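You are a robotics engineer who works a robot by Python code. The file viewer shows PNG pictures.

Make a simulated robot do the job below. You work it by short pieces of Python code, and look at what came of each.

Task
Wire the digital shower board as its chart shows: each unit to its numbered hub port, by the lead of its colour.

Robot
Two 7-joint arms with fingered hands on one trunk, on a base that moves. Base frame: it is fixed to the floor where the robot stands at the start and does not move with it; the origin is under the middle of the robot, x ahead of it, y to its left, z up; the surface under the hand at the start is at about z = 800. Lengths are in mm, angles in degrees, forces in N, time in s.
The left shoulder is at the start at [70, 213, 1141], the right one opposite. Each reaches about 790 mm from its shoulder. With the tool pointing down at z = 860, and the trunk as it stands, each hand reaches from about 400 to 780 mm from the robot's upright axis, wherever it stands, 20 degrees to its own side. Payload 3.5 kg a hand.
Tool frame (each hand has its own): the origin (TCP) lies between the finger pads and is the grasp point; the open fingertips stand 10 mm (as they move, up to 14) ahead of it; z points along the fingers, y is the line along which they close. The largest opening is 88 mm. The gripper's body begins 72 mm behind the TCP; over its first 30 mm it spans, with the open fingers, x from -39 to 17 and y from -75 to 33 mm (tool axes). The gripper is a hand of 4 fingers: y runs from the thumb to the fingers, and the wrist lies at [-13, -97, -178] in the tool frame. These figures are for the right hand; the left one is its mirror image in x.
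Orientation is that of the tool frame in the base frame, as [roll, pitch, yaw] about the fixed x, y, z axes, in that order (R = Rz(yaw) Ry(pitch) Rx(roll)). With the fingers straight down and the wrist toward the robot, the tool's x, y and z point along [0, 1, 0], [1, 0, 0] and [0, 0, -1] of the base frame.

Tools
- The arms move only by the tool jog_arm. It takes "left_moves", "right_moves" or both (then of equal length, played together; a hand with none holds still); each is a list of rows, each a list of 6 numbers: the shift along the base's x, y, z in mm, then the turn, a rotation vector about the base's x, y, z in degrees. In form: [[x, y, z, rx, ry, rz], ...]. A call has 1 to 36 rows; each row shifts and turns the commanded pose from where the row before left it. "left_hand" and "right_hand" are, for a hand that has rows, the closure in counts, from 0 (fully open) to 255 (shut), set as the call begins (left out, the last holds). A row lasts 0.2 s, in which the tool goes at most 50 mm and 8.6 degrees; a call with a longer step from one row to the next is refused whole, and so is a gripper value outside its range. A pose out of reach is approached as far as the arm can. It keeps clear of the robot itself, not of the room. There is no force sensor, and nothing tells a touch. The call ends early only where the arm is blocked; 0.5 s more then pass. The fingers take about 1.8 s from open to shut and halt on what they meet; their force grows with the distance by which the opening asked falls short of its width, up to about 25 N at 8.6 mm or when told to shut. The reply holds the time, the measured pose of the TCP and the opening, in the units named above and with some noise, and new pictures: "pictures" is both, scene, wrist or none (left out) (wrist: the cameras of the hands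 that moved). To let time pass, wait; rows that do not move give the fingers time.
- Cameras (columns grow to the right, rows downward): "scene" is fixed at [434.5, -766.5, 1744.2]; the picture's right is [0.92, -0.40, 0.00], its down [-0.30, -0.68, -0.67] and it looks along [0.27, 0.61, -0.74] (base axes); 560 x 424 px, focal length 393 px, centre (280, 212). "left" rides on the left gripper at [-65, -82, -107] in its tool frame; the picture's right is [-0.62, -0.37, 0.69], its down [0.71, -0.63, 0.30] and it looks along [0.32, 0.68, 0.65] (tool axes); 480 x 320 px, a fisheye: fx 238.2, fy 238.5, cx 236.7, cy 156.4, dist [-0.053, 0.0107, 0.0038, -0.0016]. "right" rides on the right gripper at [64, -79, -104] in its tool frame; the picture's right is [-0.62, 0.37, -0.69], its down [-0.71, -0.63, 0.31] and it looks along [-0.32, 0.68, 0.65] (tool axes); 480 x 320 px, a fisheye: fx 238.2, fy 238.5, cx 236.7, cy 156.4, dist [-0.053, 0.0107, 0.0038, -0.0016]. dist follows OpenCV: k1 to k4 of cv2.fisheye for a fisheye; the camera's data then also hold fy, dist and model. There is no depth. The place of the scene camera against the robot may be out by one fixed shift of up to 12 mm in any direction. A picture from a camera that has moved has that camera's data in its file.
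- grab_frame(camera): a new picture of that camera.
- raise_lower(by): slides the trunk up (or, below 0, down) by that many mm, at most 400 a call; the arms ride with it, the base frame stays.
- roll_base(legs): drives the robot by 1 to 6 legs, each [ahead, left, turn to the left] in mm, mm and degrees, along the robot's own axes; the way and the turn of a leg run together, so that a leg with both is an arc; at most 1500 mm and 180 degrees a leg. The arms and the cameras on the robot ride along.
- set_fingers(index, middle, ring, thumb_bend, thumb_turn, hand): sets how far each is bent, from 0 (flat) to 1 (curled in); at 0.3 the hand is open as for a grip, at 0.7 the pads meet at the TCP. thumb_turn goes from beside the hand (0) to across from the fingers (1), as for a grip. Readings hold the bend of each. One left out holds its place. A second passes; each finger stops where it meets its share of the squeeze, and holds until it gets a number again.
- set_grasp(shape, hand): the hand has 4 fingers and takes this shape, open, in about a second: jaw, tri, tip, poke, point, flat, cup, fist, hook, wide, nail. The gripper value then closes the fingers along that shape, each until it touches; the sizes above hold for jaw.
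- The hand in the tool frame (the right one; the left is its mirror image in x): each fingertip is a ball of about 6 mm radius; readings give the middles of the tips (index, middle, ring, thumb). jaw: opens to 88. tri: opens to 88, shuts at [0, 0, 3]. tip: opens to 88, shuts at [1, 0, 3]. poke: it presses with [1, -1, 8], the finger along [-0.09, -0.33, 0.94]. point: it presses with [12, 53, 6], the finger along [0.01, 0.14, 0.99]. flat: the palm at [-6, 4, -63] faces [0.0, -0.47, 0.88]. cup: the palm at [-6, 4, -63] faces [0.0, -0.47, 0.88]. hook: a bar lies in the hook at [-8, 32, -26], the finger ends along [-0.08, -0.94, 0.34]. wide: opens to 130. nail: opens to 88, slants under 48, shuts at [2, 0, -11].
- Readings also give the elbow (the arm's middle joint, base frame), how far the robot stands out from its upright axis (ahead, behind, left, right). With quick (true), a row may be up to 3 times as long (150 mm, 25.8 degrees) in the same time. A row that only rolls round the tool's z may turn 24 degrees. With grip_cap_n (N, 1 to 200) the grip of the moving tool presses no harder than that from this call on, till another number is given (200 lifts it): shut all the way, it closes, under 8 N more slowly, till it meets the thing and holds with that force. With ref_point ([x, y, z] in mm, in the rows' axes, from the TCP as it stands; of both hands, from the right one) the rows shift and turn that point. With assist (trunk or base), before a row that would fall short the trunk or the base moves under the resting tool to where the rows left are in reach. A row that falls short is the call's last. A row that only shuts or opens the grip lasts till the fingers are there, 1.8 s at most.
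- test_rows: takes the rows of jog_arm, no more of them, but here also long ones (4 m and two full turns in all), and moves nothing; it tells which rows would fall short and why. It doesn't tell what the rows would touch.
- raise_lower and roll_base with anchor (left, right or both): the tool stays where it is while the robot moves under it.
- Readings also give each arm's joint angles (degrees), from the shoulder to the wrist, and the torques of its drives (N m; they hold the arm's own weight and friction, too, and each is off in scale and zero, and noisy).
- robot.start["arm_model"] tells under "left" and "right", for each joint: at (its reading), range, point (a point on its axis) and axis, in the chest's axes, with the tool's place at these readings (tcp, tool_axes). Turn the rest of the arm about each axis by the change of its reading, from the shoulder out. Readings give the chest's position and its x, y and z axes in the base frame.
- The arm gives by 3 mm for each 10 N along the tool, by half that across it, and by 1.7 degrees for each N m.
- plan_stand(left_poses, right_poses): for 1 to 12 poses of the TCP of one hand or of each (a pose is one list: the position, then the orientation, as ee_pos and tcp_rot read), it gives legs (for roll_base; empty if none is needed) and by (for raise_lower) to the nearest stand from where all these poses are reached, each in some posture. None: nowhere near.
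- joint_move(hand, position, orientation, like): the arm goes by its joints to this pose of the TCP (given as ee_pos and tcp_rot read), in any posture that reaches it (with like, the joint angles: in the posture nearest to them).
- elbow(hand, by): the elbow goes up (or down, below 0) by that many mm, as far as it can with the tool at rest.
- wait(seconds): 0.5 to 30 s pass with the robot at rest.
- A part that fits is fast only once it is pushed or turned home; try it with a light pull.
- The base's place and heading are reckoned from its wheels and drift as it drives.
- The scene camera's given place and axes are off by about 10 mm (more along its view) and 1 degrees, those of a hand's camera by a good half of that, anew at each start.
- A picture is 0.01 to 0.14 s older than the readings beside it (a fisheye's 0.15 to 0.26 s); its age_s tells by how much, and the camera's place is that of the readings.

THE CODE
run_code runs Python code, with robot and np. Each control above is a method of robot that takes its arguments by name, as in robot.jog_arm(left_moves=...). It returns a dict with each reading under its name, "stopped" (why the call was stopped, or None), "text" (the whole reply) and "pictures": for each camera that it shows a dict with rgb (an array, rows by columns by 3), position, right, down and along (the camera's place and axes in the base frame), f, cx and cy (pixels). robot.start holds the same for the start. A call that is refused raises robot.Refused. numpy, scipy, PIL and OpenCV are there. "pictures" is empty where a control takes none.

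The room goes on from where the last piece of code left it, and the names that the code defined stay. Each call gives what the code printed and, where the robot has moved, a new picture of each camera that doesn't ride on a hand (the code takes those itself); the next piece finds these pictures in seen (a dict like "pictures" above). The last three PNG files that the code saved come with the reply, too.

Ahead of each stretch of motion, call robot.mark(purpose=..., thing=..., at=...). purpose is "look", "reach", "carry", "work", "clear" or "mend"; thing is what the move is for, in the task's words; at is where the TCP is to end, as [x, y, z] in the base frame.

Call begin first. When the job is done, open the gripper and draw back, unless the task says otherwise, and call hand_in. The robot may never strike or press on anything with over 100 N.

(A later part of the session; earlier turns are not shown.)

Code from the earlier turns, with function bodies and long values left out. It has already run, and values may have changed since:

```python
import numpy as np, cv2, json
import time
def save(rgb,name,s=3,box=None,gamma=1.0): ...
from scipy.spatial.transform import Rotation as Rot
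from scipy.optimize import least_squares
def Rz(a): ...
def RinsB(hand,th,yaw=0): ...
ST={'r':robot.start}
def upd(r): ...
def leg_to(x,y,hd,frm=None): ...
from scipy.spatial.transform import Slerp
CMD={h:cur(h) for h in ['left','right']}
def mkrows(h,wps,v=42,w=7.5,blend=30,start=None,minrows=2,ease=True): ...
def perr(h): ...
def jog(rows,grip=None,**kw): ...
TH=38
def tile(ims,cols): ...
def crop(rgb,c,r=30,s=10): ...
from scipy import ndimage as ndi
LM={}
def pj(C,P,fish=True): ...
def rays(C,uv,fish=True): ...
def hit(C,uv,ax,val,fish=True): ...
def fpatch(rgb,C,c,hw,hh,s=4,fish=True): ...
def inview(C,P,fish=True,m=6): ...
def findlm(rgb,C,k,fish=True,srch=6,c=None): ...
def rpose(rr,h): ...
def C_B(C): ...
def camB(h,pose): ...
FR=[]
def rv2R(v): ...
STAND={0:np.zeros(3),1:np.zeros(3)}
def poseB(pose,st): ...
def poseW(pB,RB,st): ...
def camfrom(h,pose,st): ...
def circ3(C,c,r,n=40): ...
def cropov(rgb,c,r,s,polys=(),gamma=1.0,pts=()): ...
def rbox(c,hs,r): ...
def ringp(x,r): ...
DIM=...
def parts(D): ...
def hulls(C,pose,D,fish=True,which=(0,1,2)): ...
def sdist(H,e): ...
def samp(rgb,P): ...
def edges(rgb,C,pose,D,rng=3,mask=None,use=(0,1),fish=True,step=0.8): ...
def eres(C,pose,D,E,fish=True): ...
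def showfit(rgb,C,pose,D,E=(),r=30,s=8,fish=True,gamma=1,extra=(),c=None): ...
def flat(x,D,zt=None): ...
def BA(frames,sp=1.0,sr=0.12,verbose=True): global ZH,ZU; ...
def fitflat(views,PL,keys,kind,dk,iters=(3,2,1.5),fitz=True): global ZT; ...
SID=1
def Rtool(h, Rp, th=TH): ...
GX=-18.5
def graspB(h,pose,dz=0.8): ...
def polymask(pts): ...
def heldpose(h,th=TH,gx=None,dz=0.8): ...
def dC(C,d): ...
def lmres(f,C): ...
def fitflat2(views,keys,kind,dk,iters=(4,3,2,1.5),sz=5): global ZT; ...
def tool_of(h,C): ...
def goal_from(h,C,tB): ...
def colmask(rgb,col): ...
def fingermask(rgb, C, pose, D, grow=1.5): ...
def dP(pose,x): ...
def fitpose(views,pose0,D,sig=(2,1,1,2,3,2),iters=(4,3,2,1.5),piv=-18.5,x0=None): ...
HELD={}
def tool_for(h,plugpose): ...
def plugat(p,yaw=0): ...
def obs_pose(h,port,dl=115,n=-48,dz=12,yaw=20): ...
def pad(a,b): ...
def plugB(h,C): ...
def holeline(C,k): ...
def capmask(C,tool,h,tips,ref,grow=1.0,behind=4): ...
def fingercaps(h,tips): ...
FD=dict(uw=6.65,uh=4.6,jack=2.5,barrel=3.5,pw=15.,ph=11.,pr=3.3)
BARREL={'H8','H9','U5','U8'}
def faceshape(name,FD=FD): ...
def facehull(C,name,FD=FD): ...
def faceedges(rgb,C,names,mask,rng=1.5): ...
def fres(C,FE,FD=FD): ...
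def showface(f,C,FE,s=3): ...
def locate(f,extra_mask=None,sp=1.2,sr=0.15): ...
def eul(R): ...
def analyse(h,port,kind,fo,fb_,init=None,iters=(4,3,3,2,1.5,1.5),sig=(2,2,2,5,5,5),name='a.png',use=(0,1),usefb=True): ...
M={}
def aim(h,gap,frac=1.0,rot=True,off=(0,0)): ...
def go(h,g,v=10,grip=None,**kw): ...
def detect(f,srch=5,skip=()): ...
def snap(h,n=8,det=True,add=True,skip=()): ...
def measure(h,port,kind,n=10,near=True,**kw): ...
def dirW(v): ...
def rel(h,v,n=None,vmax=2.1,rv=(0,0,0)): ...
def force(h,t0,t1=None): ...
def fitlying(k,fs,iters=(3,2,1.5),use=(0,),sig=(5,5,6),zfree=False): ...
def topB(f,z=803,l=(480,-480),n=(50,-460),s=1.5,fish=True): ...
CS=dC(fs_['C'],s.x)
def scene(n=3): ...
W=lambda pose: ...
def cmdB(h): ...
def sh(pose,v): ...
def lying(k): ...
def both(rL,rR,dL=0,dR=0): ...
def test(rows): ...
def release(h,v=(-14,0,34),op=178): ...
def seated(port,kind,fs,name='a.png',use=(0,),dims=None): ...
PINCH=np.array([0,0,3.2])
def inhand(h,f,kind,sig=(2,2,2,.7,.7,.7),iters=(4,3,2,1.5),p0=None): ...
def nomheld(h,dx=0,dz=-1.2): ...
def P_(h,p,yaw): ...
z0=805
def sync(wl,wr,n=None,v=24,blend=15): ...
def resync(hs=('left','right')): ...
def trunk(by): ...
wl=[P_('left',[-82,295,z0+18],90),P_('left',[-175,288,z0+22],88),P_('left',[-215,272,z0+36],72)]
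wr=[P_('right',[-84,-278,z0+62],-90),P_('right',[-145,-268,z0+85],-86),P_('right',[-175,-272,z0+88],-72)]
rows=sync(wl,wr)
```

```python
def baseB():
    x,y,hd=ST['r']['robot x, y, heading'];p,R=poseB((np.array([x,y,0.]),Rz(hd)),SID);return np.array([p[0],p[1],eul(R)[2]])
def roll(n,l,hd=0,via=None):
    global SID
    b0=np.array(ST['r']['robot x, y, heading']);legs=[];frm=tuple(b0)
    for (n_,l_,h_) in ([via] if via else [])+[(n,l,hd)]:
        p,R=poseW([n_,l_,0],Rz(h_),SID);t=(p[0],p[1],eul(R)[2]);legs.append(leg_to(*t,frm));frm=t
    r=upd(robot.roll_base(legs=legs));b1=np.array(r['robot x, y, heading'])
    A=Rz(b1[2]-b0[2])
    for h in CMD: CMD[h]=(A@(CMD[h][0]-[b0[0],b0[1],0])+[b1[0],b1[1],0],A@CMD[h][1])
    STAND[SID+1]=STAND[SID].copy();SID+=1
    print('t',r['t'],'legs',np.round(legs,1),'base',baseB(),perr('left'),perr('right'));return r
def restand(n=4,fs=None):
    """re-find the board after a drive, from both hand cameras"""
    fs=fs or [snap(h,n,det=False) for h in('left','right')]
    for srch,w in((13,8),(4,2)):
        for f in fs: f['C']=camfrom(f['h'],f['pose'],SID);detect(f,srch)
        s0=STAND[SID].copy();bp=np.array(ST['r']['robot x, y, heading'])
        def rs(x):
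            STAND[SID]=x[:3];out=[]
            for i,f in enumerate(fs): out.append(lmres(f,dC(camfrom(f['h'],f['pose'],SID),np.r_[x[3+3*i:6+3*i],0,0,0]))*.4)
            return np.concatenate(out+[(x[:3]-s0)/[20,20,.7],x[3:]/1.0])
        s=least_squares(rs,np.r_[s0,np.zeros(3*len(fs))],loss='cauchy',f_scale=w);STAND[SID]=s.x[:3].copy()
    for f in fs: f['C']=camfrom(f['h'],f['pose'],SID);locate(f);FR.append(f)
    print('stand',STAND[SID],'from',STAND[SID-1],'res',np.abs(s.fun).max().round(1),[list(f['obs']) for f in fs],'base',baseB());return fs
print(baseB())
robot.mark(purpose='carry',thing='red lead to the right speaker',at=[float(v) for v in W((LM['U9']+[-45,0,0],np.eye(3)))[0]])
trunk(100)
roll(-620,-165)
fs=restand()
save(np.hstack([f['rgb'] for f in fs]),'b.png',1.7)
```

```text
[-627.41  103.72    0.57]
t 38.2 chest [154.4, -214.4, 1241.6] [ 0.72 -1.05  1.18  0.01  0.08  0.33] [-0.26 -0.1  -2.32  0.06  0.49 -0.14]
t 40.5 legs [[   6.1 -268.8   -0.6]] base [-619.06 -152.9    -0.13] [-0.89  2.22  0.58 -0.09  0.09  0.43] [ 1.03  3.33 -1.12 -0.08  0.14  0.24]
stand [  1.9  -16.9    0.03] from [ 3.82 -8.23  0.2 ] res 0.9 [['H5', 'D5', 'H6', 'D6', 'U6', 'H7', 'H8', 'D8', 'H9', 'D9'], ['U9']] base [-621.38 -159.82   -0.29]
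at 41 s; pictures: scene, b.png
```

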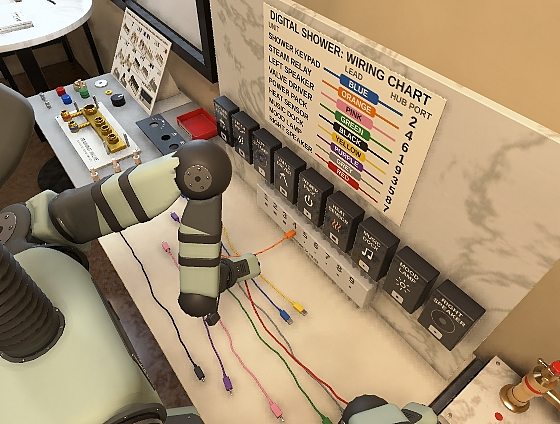

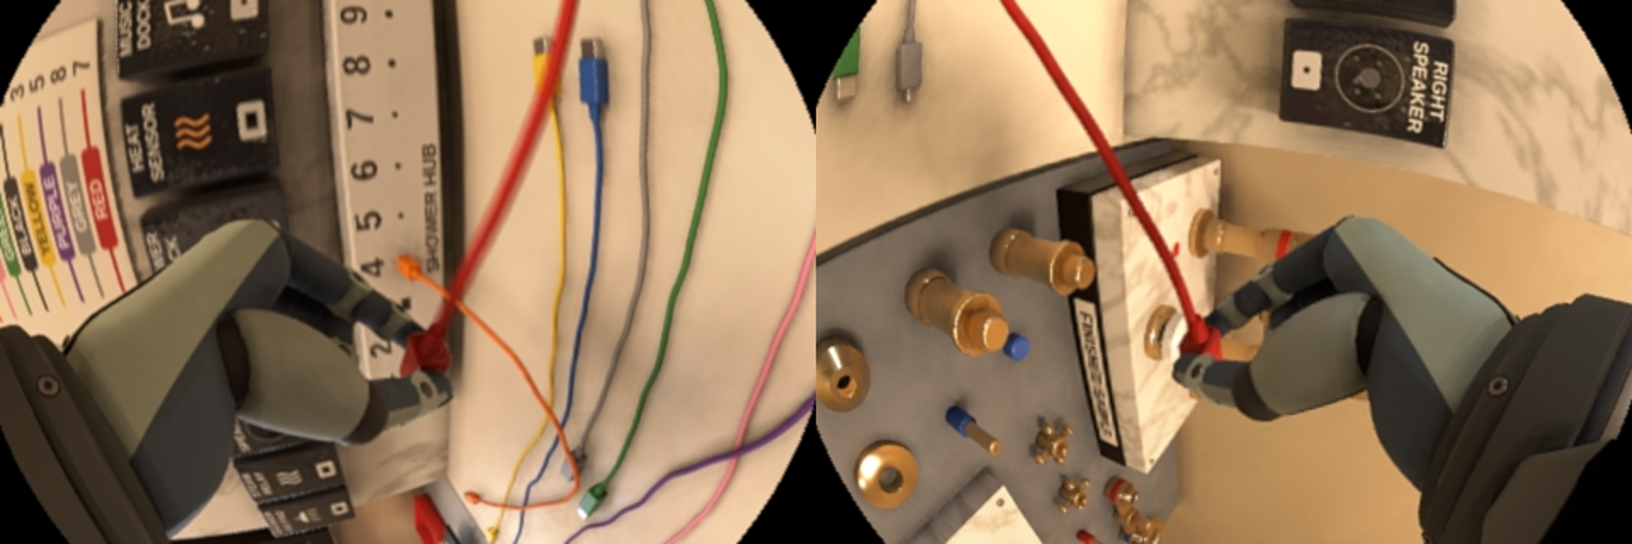

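```python
def tri(obs):
    A=[];b=[]
    for C,u,fish in obs:
        d=rays(C,np.array(u,float),fish);Mx=np.eye(3)-np.outer(d,d);A.append(Mx);b.append(Mx@C[0])
    return np.linalg.lstsq(np.vstack(A),np.concatenate(b),rcond=None)[0]
print('tap foot',tri([(CS,(515,401),False),(fs[1]['C'],(226,136),True)]),'red ring',tri([(CS,(533,386),False),(fs[1]['C'],(274,143),True)]))
print(cmdB('left')[0],cmdB('right')[0])
k='U9';T=LM[k]
def obs_plug(h,port,dl=118,n=-62,dz=14,yaw=20):
    sg=1 if h=='left' else -1
    return np.array([n,LM[port][1]+sg*dl,LM[port][2]+dz]),RinsB(h,TH,sg*yaw)
wr=[P_('right',[-110,-440,1000],-30),P_('right',[-60,T[1],T[2]+2],-3),P_('right',[-27,T[1],T[2]],0)]
ob=obs_plug('left',k)
wl=[W((np.array([-150,-150,985.]),RinsB('left',TH,42))),W(sh(ob,[-25,22,0])),W(ob)]
rows=sync(wl,wr,v=32,blend=25);ok=test(rows)
```

```text
tap foot [  87.42 -582.85  867.99] red ring [  78.48 -576.36  964.02]
[-213.27  -17.6   945.32] [-181.43 -520.34  996.72]
13 rows: ['every row is in reach']
at 41 s; pictures: scene
```

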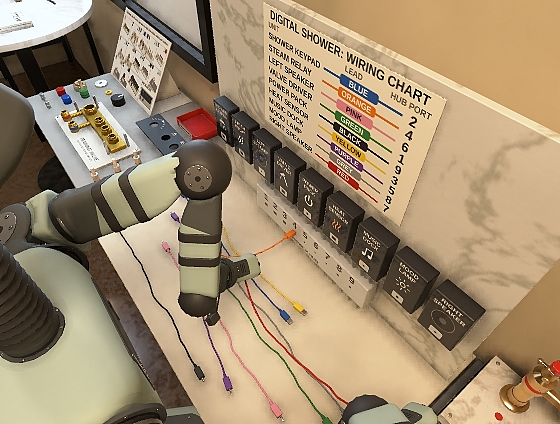

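```python
robot.mark(purpose='carry',thing='red lead to the right speaker',at=[float(v) for v in wr[-1][0]])
r=jog(rows);print(r['left_fingertips'],r['right_fingertips'])
ps=measure('right','U9','jack',near=False,use=(0,))
def overview(name='b.png',h=None):
    m=M[h];fl,fr_=(m['fo'],m['fb']) if h=='left' else (m['fb'],m['fo'])
    save(np.hstack([showface(fl,fl['C'],fl['FE'],2),showface(fr_,fr_['C'],fr_['FE'],2)]),name,0.9)
overview(h='right')
```

```text
t 44.5 left err [-1.36  1.88  1.1  -0.01 -0.13  0.25] open 4.8 q [116.9, -11.7, 46.8, 89.0, 26.3, 22.2, -69.5] chest z 1239.4
t 44.5 right err [ 0.47  1.82 -1.32  0.06  0.11  0.07] open 8.1 q [123.5, 43.0, 16.1, 97.4, -14.7, -14.5, -130.7] chest z 1239.4
[[-1.7, 10.8, 4.5], [6.9, -1.9, -49.4], [20.7, -3.8, -54.8], [2.4, -10.9, 2.5]] [[-0.4, 10.5, 3.1], [-7.1, -1.9, -49.4], [-21.5, -4.3, -55.1], [0.5, -13.1, 1.9]]
cams [ 1.37  1.47  0.27 -0.13 -0.18 -0.09] ['D1', 'H2', 'H5', 'U5', 'H6', 'D6', 'H7', 'H8', 'D8', 'H9', 'D9'] [('U7p', 4), ('U9p', 60)]
     [-0.56  3.57  0.1  -0.18 -0.02 -0.09] ['U7', 'H8', 'H9', 'D9'] [('U7p', 78), ('U8p', 11), ('U9p', 57)]
change [-0.79 -1.14 -0.27 -3.29 -3.27  2.44] rms [0.28 0.41] | TIP [-11.33   3.43   0.54] front [-25.29   2.81  -0.26] rot [-3.34 -3.35  2.42]
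at 45 s; pictures: scene, a.png, b.png
```

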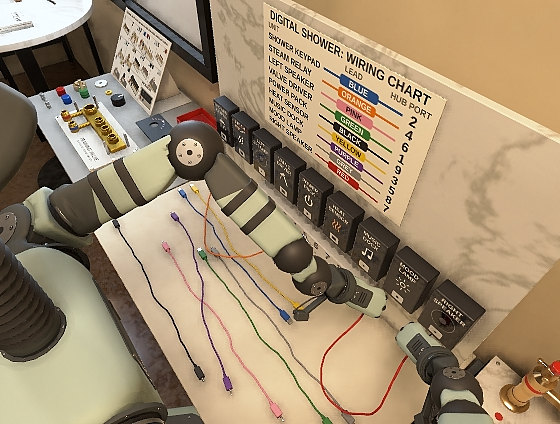

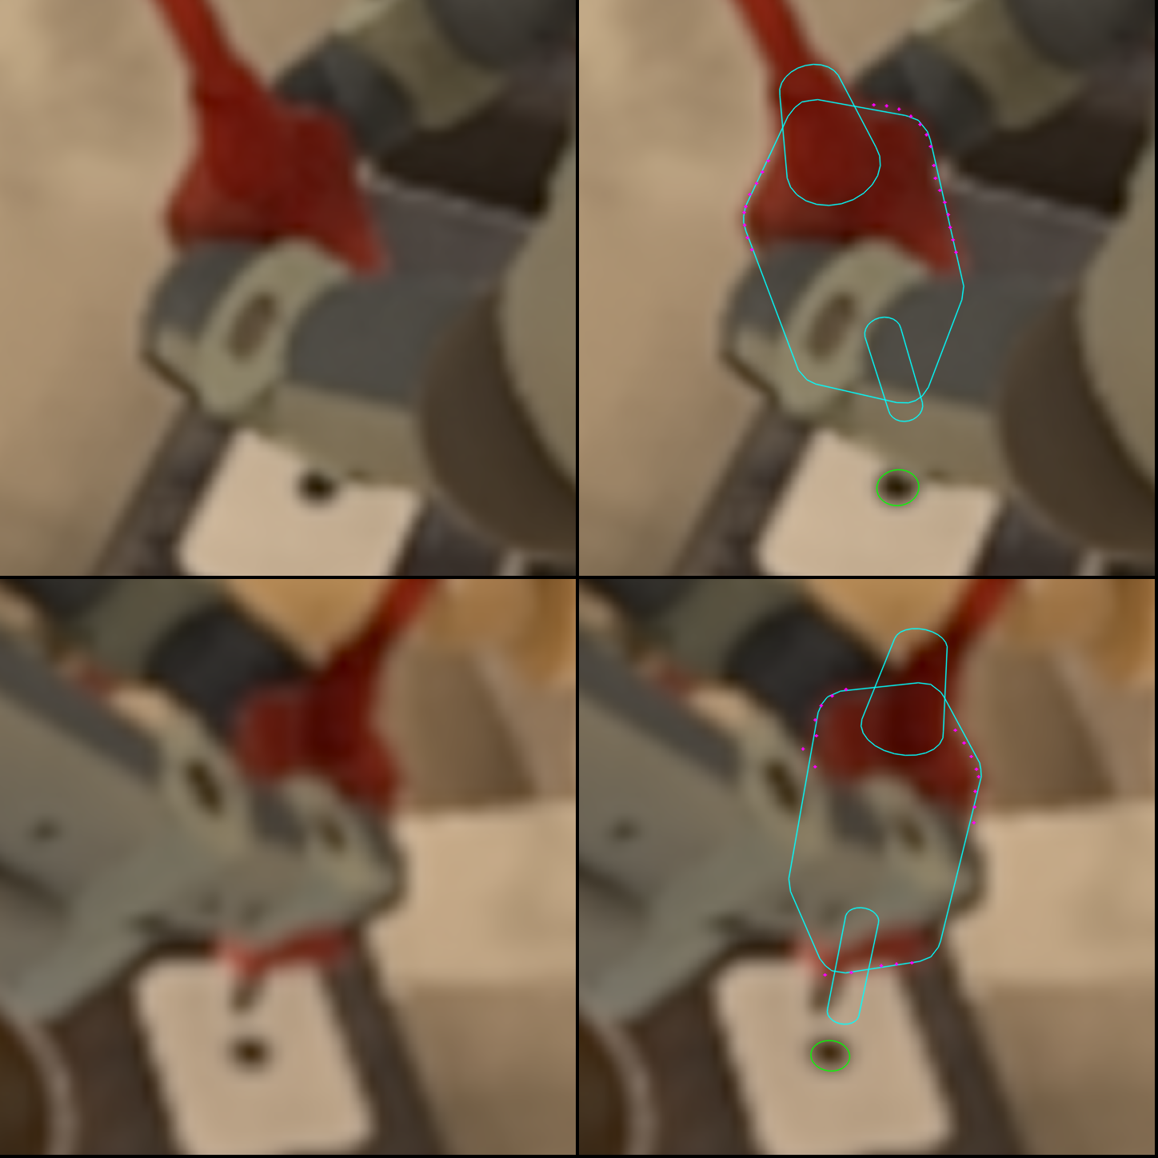

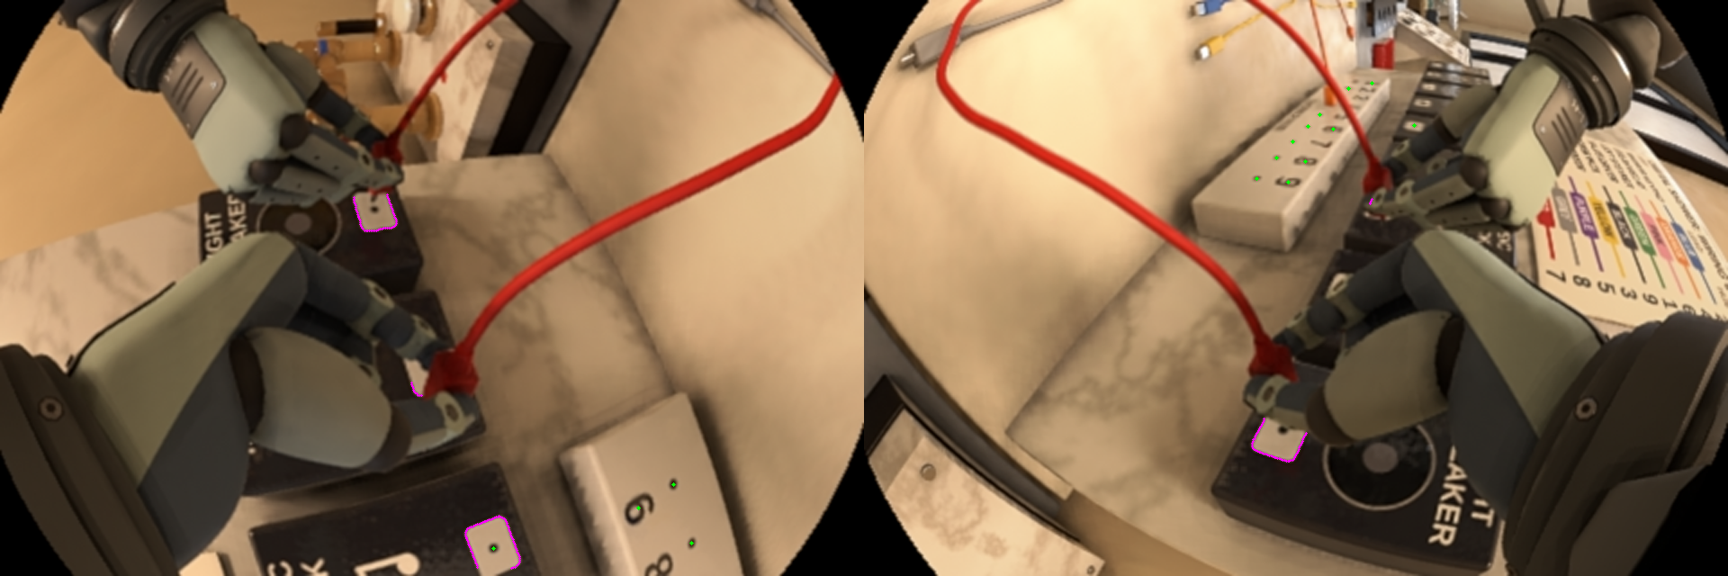

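```python
def edges(rgb,C,pose,D,rng=3,mask=None,use=(0,1),fish=True,step=0.8):
    Hs=hulls(C,pose,D,fish);out=[]
    for i in use:
        H=Hs[i];Hc=np.vstack([H,H[:1]]);S=np.r_[0,np.cumsum(np.linalg.norm(np.diff(Hc,axis=0),axis=1))]
        ss=np.arange(0,S[-1],step);f=lambda s:np.stack([np.interp(s%S[-1],S,Hc[:,j]) for j in(0,1)],1)
        P=f(ss);T=f(ss+.6)-f(ss-.6);T/=np.linalg.norm(T,axis=1,keepdims=True);N=np.stack([T[:,1],-T[:,0]],1)
        k=np.ones(len(P),bool)
        if i==0: k&=(sdist(Hs[2],P)>1.5)&((sdist(Hs[1],P+N)>0.3)|(sdist(Hs[1],P+N)<-1.0))
        if i in(1,2): k&=(sdist(Hs[0],P)>1.5)
        if i==2:
            a,b=pj(C,pose[0]+np.array([[-D['L']-D['cl'],0,0],[-D['L'],0,0]])@pose[1].T,fish);u=(b-a)/np.linalg.norm(b-a)
            k&=(np.abs(N@u)<0.45)&((P-a)@u>0.3)
        if mask is not None: k&=(ndi.map_coordinates(mask.astype(float),[P[:,1]-.5,P[:,0]-.5],order=1,mode='nearest')<0.3)
        P,N=P[k],N[k]
        if len(P)==0: out.append((i,np.zeros((0,2))));continue
        t=np.arange(-rng-.75,rng+.76,.25);pr=samp(rgb,P[:,None]+t[None,:,None]*N[:,None])
        g=pr[:,6:]-pr[:,:-6];t=t[3:-3]
        if i!=1:
            ins=samp(rgb,P-N*min(2.5,1+rng/2));cin=0.5*np.median(ins,0)+0.5*ins;dirn=pr[:,-3:].mean(1)-cin;dirn/=np.linalg.norm(dirn,axis=1,keepdims=True)+1e-6
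            m=np.maximum((g*dirn[:,None]).sum(-1),0)
        else: m=np.linalg.norm(g,axis=-1)
        mm=m*np.exp(-.5*(t/(rng*.9))**2);j=np.clip(mm.argmax(1),0,len(t)-1);ii=np.arange(len(P))
        ok=(j>0)&(j<len(t)-1)&(m[ii,j]>12)
        w=np.maximum(m-0.6*m[ii,j][:,None],0)*(np.abs(t[None]-t[j][:,None])<1.3);tt=(w*t).sum(1)/(w.sum(1)+1e-9)
        out.append((i,(P+tt[:,None]*N)[ok]))
    return out
def fitpose(views,pose0,D,sig=(2,1,1,2,3,2),iters=(4,3,2,1.5),piv=-18.5,x0=None,extra=None):
    x=np.zeros(6) if x0 is None else np.array(x0,float);pv=np.array([piv,0,0.])
    def mk(x):
        R=pose0[1]@rv2R(x[3:]);return pose0[0]+pose0[1]@(pv+x[:3])-R@pv,R
    for rng in iters:
        Es=[edges(rgb,C,mk(x),D,rng,m,use) for rgb,C,m,use in views]
        s=least_squares(lambda x:np.concatenate([eres(v[1],mk(x),D,E)/.4 for v,E in zip(views,Es)]+[x/np.array(sig)]+([extra(mk(x))] if extra else [])),x,loss='cauchy',f_scale=max(1.5,rng),max_nfev=15)
        x=s.x
    return mk(x),Es,x,np.sqrt(np.diag(np.linalg.inv(s.jac.T@s.jac)))
def analyse(h,port,kind,fo,fb_,init=None,iters=(3,2,1.5,1.2),sig=(2,2,2,5,10,6),name='a.png',use=(0,2),starts=((0,0),),tipuv=None,loc=True):
    D=DIM[kind]
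    if loc:
        tool=poseB(fo['pose'],fo['st']);ref=tool[0]+tool[1]@PINCH
        for f in (fo,fb_): locate(f,capmask(f['C'],tool,h,fo['tips'],ref,behind=99)[0])
    tool=tool_of(h,fo['C']);ref=tool[0]+tool[1]@PINCH
    for f in (fo,fb_): f['mask'],f['polys']=capmask(f['C'],tool,h,fo['tips'],ref,grow=0.7)
    pp=plugB(h,fo['C']) if init is None else init
    vs=[(f['rgb'],f['C'],f['mask'],use) for f in (fo,fb_)];best=None
    ex=None if tipuv is None else (lambda ps:np.repeat((pj(fb_['C'],ps[0]+ps[1]@[D['sl']-1,0,0])-tipuv)/.5,4))
    for pt,yw in starts:
        ps,Es,x,sd=fitpose(vs,pp,D,sig=sig,iters=iters,x0=[0,0,0,0,pt,yw],extra=ex)
        sc=sum(np.exp(-.5*(eres(v[1],ps,D,E)/.45)**2).sum() for v,E in zip(vs,Es))
        if len(starts)>1: print('  start',pt,yw,'score',sc.round(1),ps[0]+ps[1]@[D['sl'],0,0]-LM[port],eul(ps[1]))
        if best is None or sc>best[0]: best=(sc,ps,Es,x,sd)
    sc,ps,Es,x,sd=best
    HELD[h]=(tool[1].T@(ps[0]-tool[0]),tool[1].T@ps[1])
    tip=ps[0]+ps[1]@[D['sl'],0,0]-LM[port]
    print('cams',fo['d'],len(fo['obs']),sum(len(e) for n,e in fo['FE']),fb_['d'],len(fb_['obs']),sum(len(e) for n,e in fb_['FE']))
    print('change',x,'score',sc.round(),'| TIP',tip,'front',ps[0]-LM[port],'rot',eul(ps[1]),'pinch',ps[1].T@(ref-ps[0]))
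    ims=[]
    for i,f in enumerate((fo,fb_)):
        c=pj(f['C'],ps[0]+ps[1]@[-8,0,0]);rr=36 if f is fo else 30;s=10 if f is fo else 12
        Hh=facehull(f['C'],port);f['org']=(np.array([int(c[0])-rr,int(c[1])-rr]),s)
        ims+=[cropov(f['rgb'],c,rr,s,gamma=.7),showfit(f['rgb'],f['C'],ps,D,Es[i],r=rr,s=s,gamma=.7,c=c,extra=[(np.vstack([Hh,Hh[:1]]),(0,255,0))])]
    if name: save(tile(ims,2),name,0.8)
    M[h]=dict(ps=ps,fo=fo,fb=fb_,tip=tip,port=port,kind=kind,cmd=fo['cmd']);return ps
m=M['right'];t0=time.time()
ps=analyse('right','U9','jack',m['fo'],m['fb'],starts=[(0,0),(-5,0),(-9,0),(-5,4),(-5,-4)],loc=False);print(time.time()-t0)
```

```text
start 0 0 score 86.5 [-11.18   1.99   3.06] [-4.79 -7.5  -0.39]
  start -5 0 score 86.6 [-11.18   2.     3.05] [-4.83 -7.5  -0.39]
  start -9 0 score 86.6 [-11.18   1.99   3.05] [-4.83 -7.49 -0.39]
  start -5 4 score 86.5 [-11.18   1.99   3.06] [-4.78 -7.5  -0.39]
  start -5 -4 score 86.5 [-11.18   1.99   3.04] [-4.92 -7.48 -0.4 ]
cams [ 1.37  1.47  0.27 -0.13 -0.18 -0.09] 11 64 [-0.56  3.57  0.1  -0.18 -0.02 -0.09] 4 146
change [ 0.35  0.01  0.11 -1.66 -4.03 -2.88] score 87.0 | TIP [-11.18   1.99   3.05] front [-25.06   2.01   1.22] rot [-4.83 -7.49 -0.39] pinch [-20.36   0.97   1.68]
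5.213601112365723
at 45 s; pictures: a.png
```

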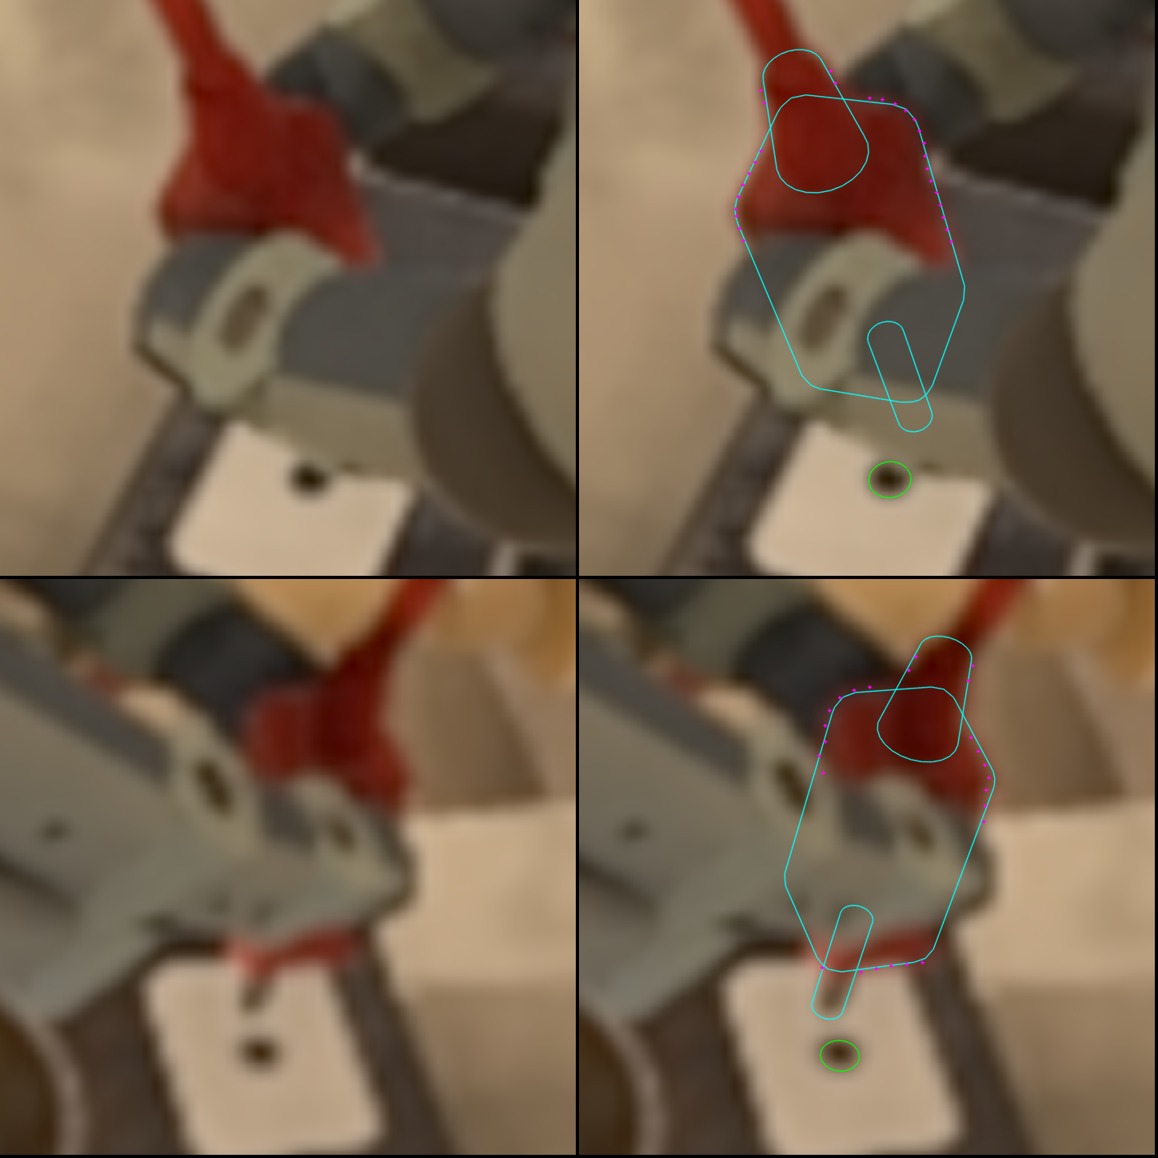

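```python
def blob(rgb,C,k):
    """centre of a round socket by a tight window; None if it is not a clean dot"""
    r=3.45 if k in BARREL else 2.45;c=LM[k].copy();px=1/np.linalg.norm(pj(C,c+[0,1,0])-pj(C,c));pz=1/np.linalg.norm(pj(C,c+[0,0,1])-pj(C,c))
    a,b=r+1.9*px,r+1.9*pz
    for it in range(4):
        im,P=fpatch(rgb,C,c,a+1,b+1,5);g=im.mean(2);q=np.hypot((P[...,1]-c[1])/a,(P[...,2]-c[2])/b)
        ring=(q>.92)&(q<1.08);bg=np.median(g[ring]);d=np.clip(1-g/max(bg,1),0,1)*(q<1);w=np.clip(d-0.3*d.max(),0,None)
        if w.sum()<1e-3: return None
        c=(P*w[...,None]).sum((0,1))/w.sum()
    if bg<90 or d.max()<.3 or np.abs(1-g[ring]/bg).max()>.3*d.max() or np.linalg.norm(c-LM[k])>3: return None
    return pj(C,c)
EB=[0.,0.]
def fres(C,FE,FD=FD,eb=None):
    eb=EB if eb is None else eb
    return np.concatenate([sdist(facehull(C,nm,FD),e)-(eb[0] if nm[2:]=='p' else eb[1]) for nm,e in FE]+[np.zeros(0)])
m=M['right']
for f in (m['fo'],m['fb']):
    u=blob(f['rgb'],f['C'],'U9');print(f['h'],u,None if u is None else u-pj(f['C'],LM['U9']))
    if u is not None: f['obs']['U9']=u
fs=[f for f in FR if len(f['obs'])>=3]
for f in fs: locate(f)
fs=[f for f in fs if f['FE']];print(len(fs))
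kk=list(FD);n=len(fs)
from scipy.sparse import lil_matrix
def rs(x,blocks=False):
    out=[np.concatenate([fres(dC(f['C'],x[9+6*i:15+6*i]),f['FE'],dict(zip(kk,x[:7])),x[7:9])/.4,lmres(f,dC(f['C'],x[9+6*i:15+6*i])),x[9+6*i:15+6*i]/[1,1,1,.12,.12,.12]]) for i,f in enumerate(fs)]+[(x[:9]-np.r_[list(FD.values()),0,0])/.5]
    return out if blocks else np.concatenate(out)
x0=np.r_[list(FD.values()),0,0,np.zeros(6*n)];B=rs(x0,True);Sp=lil_matrix((sum(map(len,B)),len(x0)));o=0
for i,b in enumerate(B):
    Sp[o:o+len(b),:9]=1
    if i<n: Sp[o:o+len(b),9+6*i:15+6*i]=1
    o+=len(b)
s=least_squares(rs,x0,loss='cauchy',f_scale=1.5,max_nfev=30,jac_sparsity=Sp,x_scale='jac')
print(dict(zip(kk,s.x[:7].round(2))),s.x[7:9]);FD.update(zip(kk,s.x[:7]));EB[:]=s.x[7:9]
for f in (m['fo'],m['fb']):
    u=f['obs'].pop('U9',None);locate(f);print(f['h'],None if u is None else u-pj(f['C'],LM['U9']))
    if u is not None: f['obs']['U9']=u
ps=analyse('right','U9','jack',m['fo'],m['fb'],iters=(1.5,1.2))
```

```text
right None None
left [208.09 116.37] [-0.1  -0.31]
23
{'uw': np.float64(6.7), 'uh': np.float64(4.72), 'jack': np.float64(2.22), 'barrel': np.float64(3.31), 'pw': np.float64(14.76), 'ph': np.float64(10.72), 'pr': np.float64(4.0)} [ 0.04 -0.06]
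right None
left [-0.07 -0.22]
cams [ 1.55  1.49  0.23 -0.13 -0.17 -0.07] 11 60 [-0.39  3.49  0.06 -0.16 -0.01 -0.04] 5 155
change [ 0.02  0.01 -0.01 -0.1  -0.01 -0.03] score 87.0 | TIP [-10.99   2.02   3.01] front [-24.87   2.04   1.18] rot [-4.92 -7.49 -0.4 ] pinch [-20.38   0.95   1.7 ]
at 45 s; pictures: a.png
```

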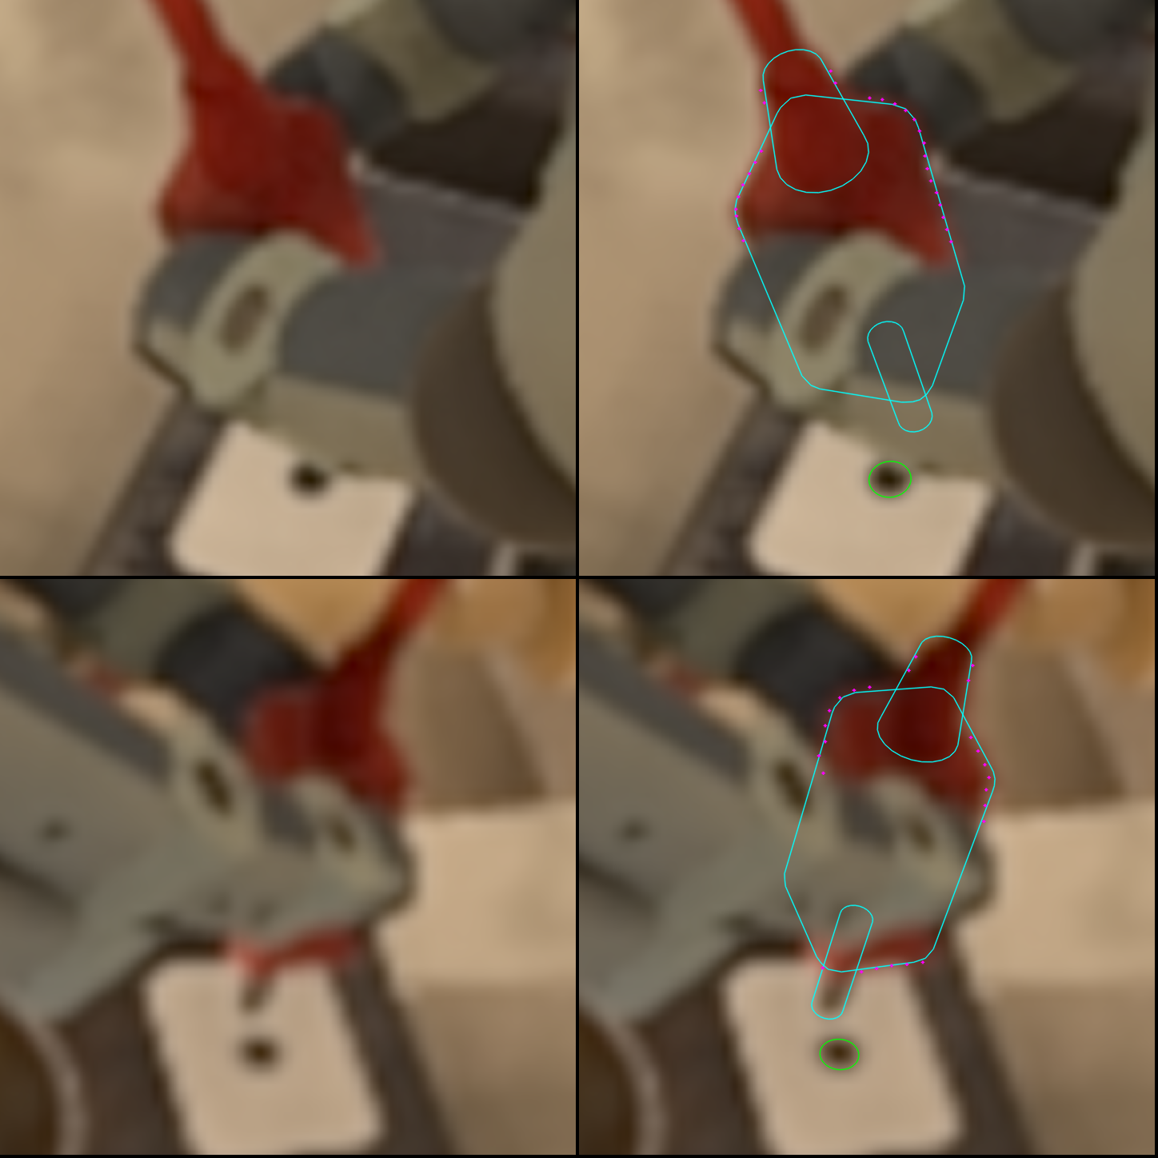

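```python
g=aim('right',3.5);print(g[0]-CMD['right'][0])
robot.mark(purpose='work',thing='red lead into the right speaker',at=[float(v) for v in g[0]])
r=go('right',g,v=6);print(r['right_fingertips'])
ps=measure('right','U9','jack',iters=(2,1.5,1.2),sig=(1,1,1,3,3,2))
```

```text
[ 8.05 -0.53  1.72]
t 46.7 right err [ 2.42  0.75 -1.85  0.08 -0.07 -0.05] open 8.1 q [122.2, 39.8, 17.7, 90.3, -11.8, -24.0, -123.5] chest z 1239.4
[[-0.4, 10.5, 3.1], [-7.1, -1.9, -49.4], [-21.5, -4.3, -55.1], [0.5, -13.1, 1.9]]
cams [-0.51  2.64  0.56 -0.04 -0.16  0.13] 7 78 [-0.73  3.37  0.21 -0.16 -0.01 -0.05] 4 136
change [-0.2   0.02 -0.02  0.26  0.5   0.26] score 81.0 | TIP [-4.07 -0.13 -0.4 ] front [-18.07  -0.28  -0.32] rot [-4.57  0.3   0.63] pinch [-20.19   0.95   1.69]
at 48 s; pictures: scene, a.png
```

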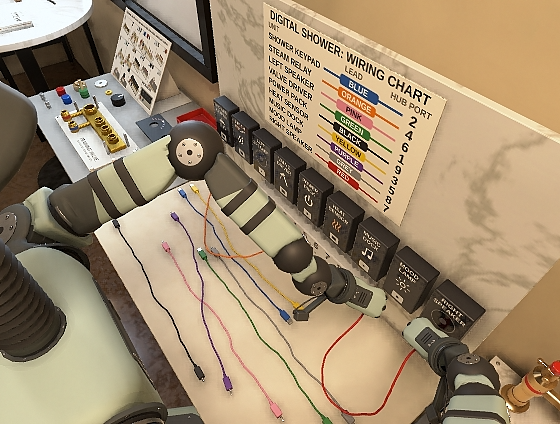

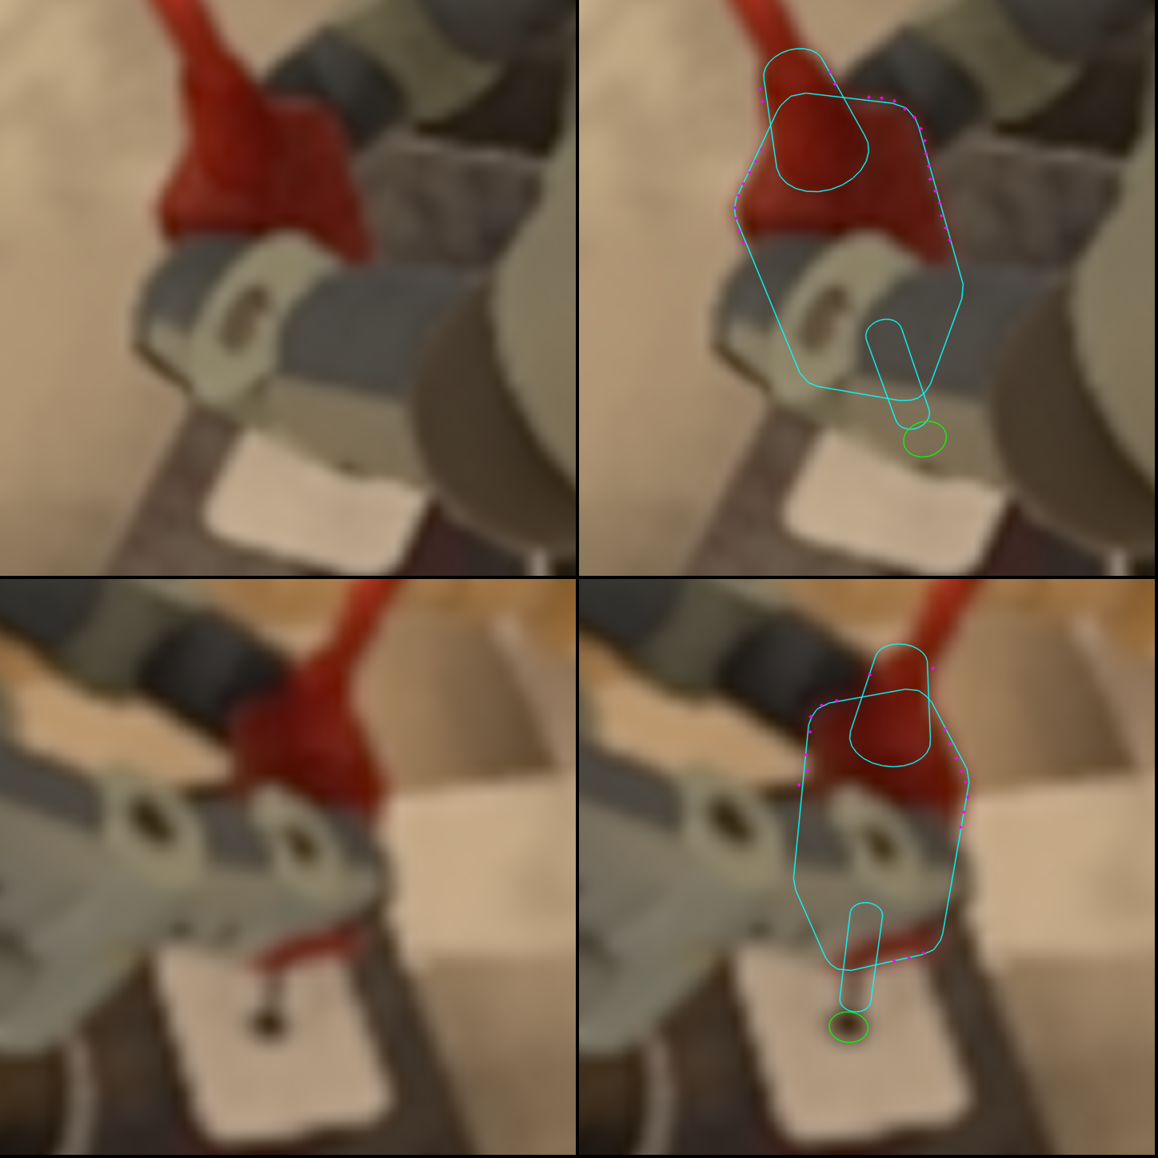

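```python
def enter(h,depth=6,off=(0,0)):
    m=M[h];m['T0']=np.array(ST['r'][h+'_joint torques']);TQ[h]=m['T0']
    gap=-m['tip'][0]
    g1=aim(h,max(gap-1.5,1.5),rot=False,off=off);g2=aim(h,-depth,rot=False,off=off)
    r=jog({h:mkrows(h,[g1],v=2.5,minrows=1,ease=False)+mkrows(h,[g2],v=2.6,start=g1,ease=False)});print(r[h+'_fingertips'][::3],'F',force(h,TQ[h]))
    return r
TQ={}
r=enter('right',6,off=(0,-.1))
ps=measure('right','U9','jack',iters=(3,2,1.5,1.2),sig=(2,1,1,3,4,3))
```

```text
t 49.3 right err [-1.98  1.23 -1.14  0.14  0.04  0.11] open 8.5 q [120.8, 38.8, 18.6, 87.7, -12.2, -25.2, -122.6] chest z 1239.6
[[1.1, 10.3, 4.1], [0.8, -11.8, 2.7]] F [ 1.71 -0.99  1.31]
cams [ 1.18  1.64  0.18 -0.19 -0.19 -0.1 ] 6 101 [-0.65  3.3   0.09 -0.17 -0.01 -0.05] 4 123
change [-1.06  0.17 -0.23  1.3  -0.6  -1.26] score 73.0 | TIP [ 2.44 -0.18  0.33] front [-11.56  -0.01   0.26] rot [-3.33 -0.27 -0.69] pinch [-19.13   0.81   1.92]
at 50 s; pictures: scene, a.png
```

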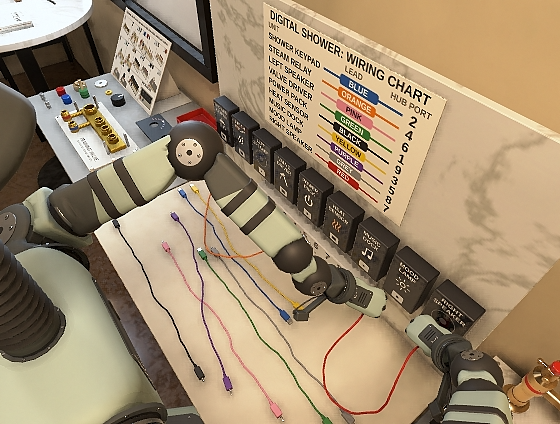

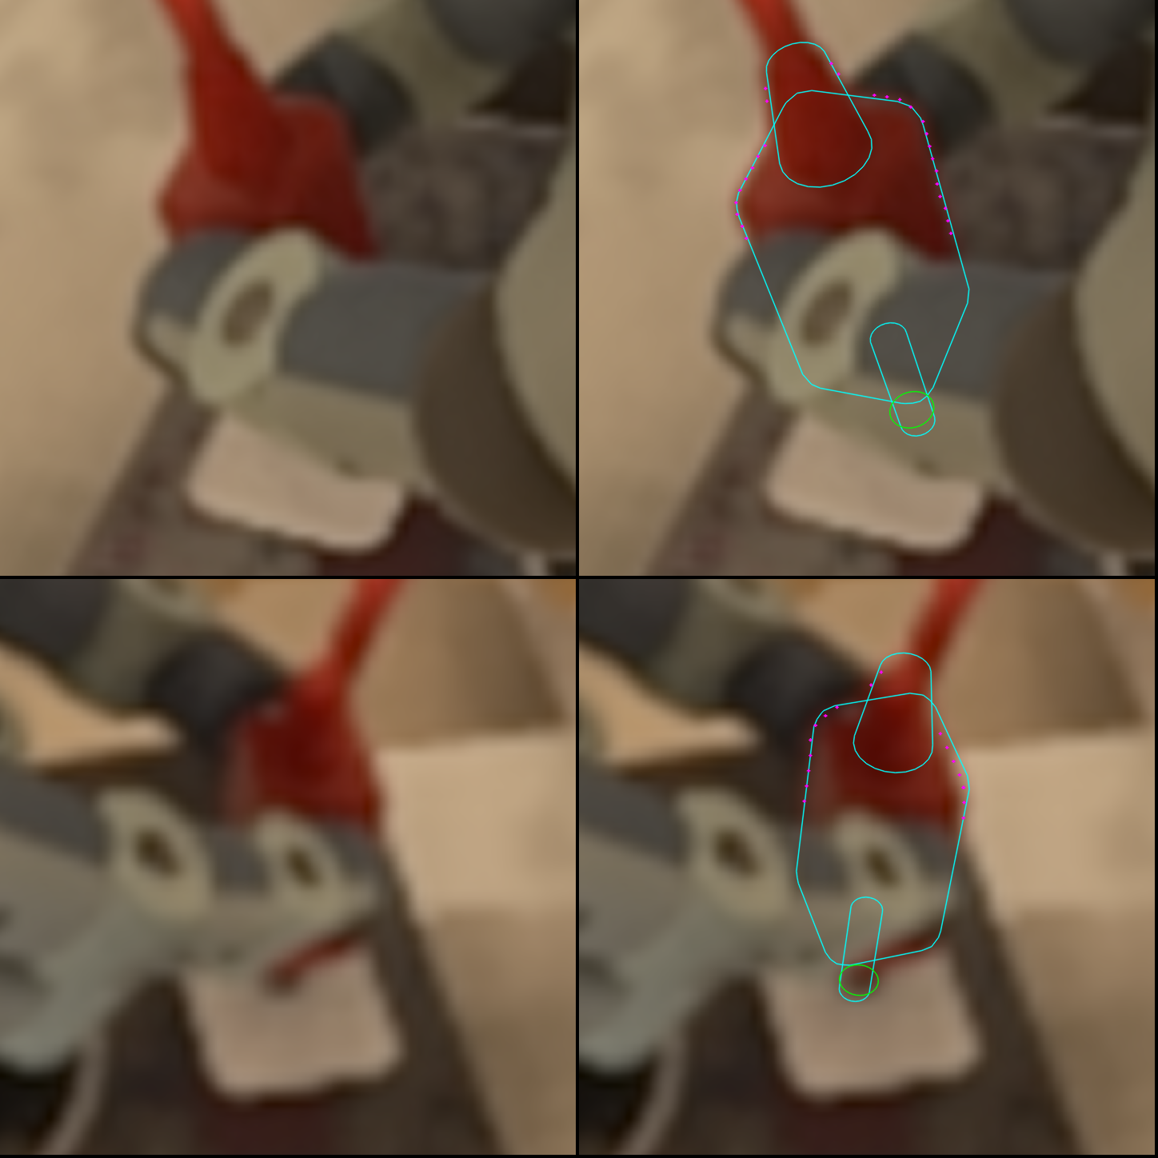

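```python
def push(h,v,n=None,**kw):
    r=jog({h:rel(h,v,n=n,vmax=2.8)},**kw);print(r[h+'_fingertips'][::3],'F',force(h,TQ[h]));return r
def meas2(h,**kw):
    m=M[h];a=dict(iters=(3,2,1.5,1.2),sig=(2,1,1,3,4,3));a.update(kw);return measure(h,m['port'],m['kind'],**a)
push('right',[9,0,-.8]);ps=meas2('right')
```

```text
t 51.3 right err [-2.46  1.87 -1.24  0.29  0.18  0.21] open 8.3 q [119.2, 38.0, 19.5, 85.1, -12.5, -26.3, -121.8] chest z 1239.5
[[0.1, 10.6, 4.0], [0.8, -11.8, 2.7]] F [ 7.57 -0.91  0.87]
cams [-0.97  1.45 -0.39 -0.26 -0.17 -0.1 ] 7 93 [-0.75  2.39 -0.3  -0.18 -0.06 -0.07] 4 93
change [-0.78 -0.2   0.32 -0.11 -3.82 -2.53] score 80.0 | TIP [ 8.04 -1.04  1.35] front [-5.9  -0.34  0.34] rot [-3.36 -4.05 -2.99] pinch [-18.29   1.01   1.59]
at 52 s; pictures: scene, a.png
```

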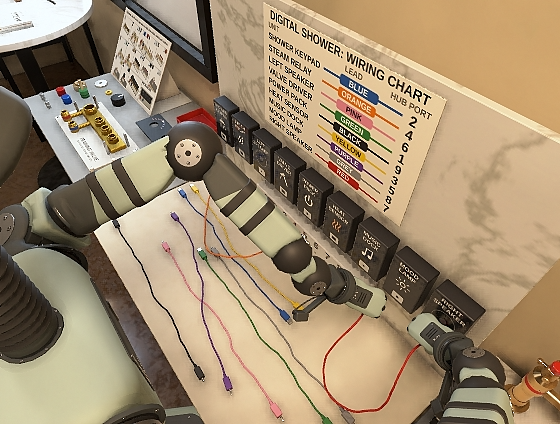

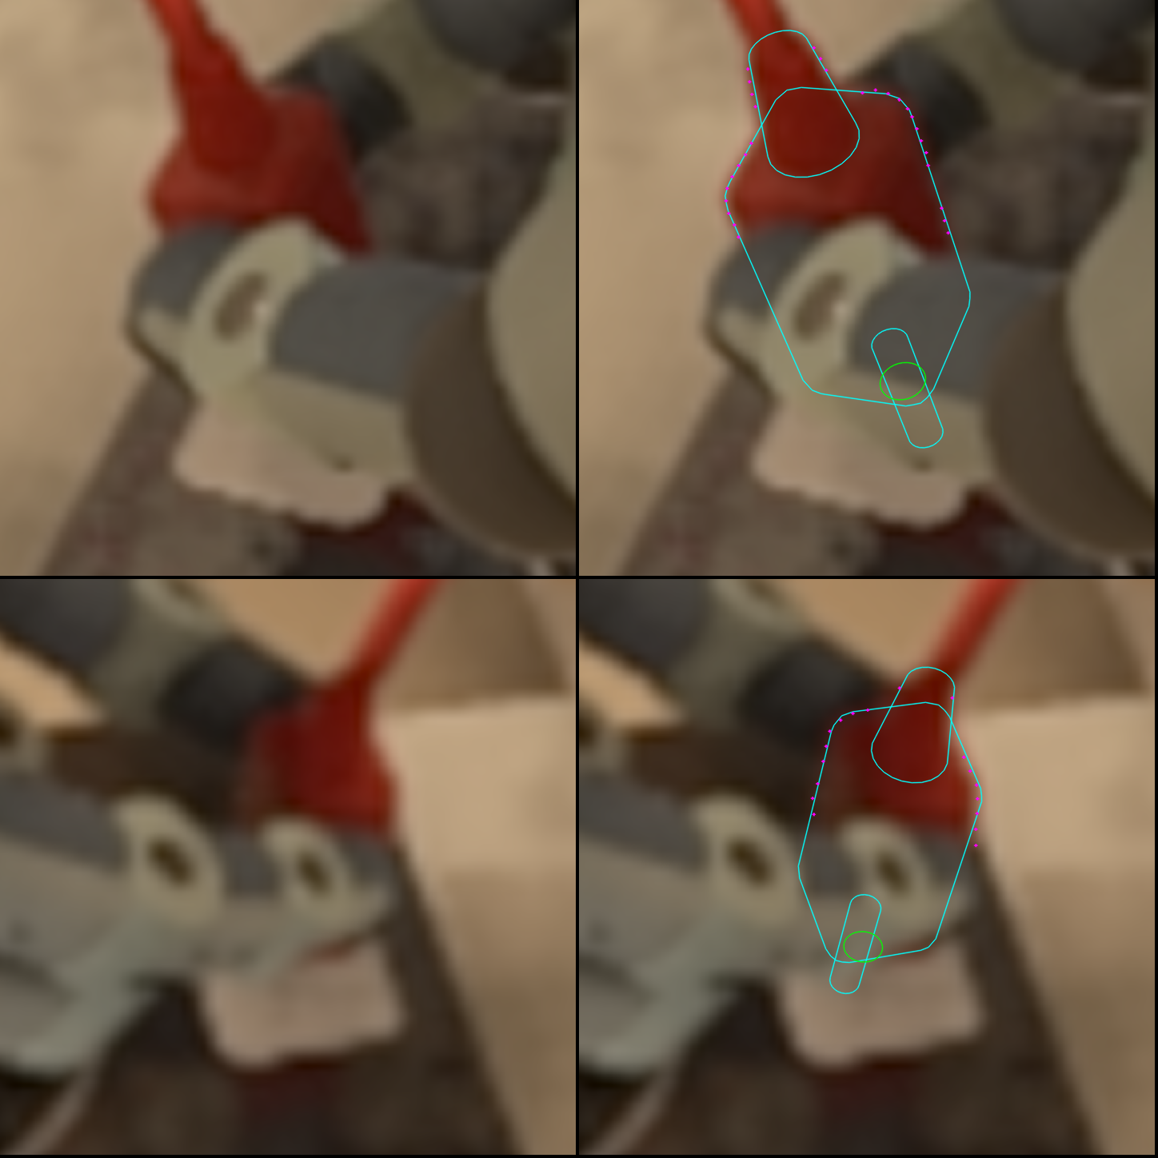

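```python
def level(h,gain=1.0):
    m=M[h];ps=m['ps'];c=ps[0]+ps[1]@[-18.5,0,0];t=ps[0]+ps[1]@[DIM[m['kind']]['sl']*.7,0,0]
    d=(t-c)*18.5/(18.5+DIM[m['kind']]['sl']*.7);return np.array([0,d[1],d[2]])*gain
print(level('right'))
push('right',np.array([10.5,0,0])+level('right',.8));ps=meas2('right')
```

```text
[ 0.   -0.93  1.33]
t 53.3 right err [-6.77  0.8  -1.61  0.09  0.65  0.15] open 8.9 q [117.5, 36.8, 20.5, 81.7, -12.8, -28.4, -120.5] chest z 1239.9
[[0.9, 10.5, 3.8], [2.0, -12.1, 2.0]] F [15.11 -0.88  0.44]
cams [-0.31  0.89  0.33 -0.21 -0.31  0.03] 6 91 [ 0.59  2.75  0.16 -0.23 -0.08 -0.06] 4 90
change [-1.71  0.78 -0.68 -1.67  1.75  1.52] score 66.0 | TIP [13.22 -0.8   0.67] front [-0.77 -0.46  0.2 ] rot [-5.08 -1.84 -1.49] pinch [-16.65   0.12   2.33]
at 55 s; pictures: scene, a.png
```

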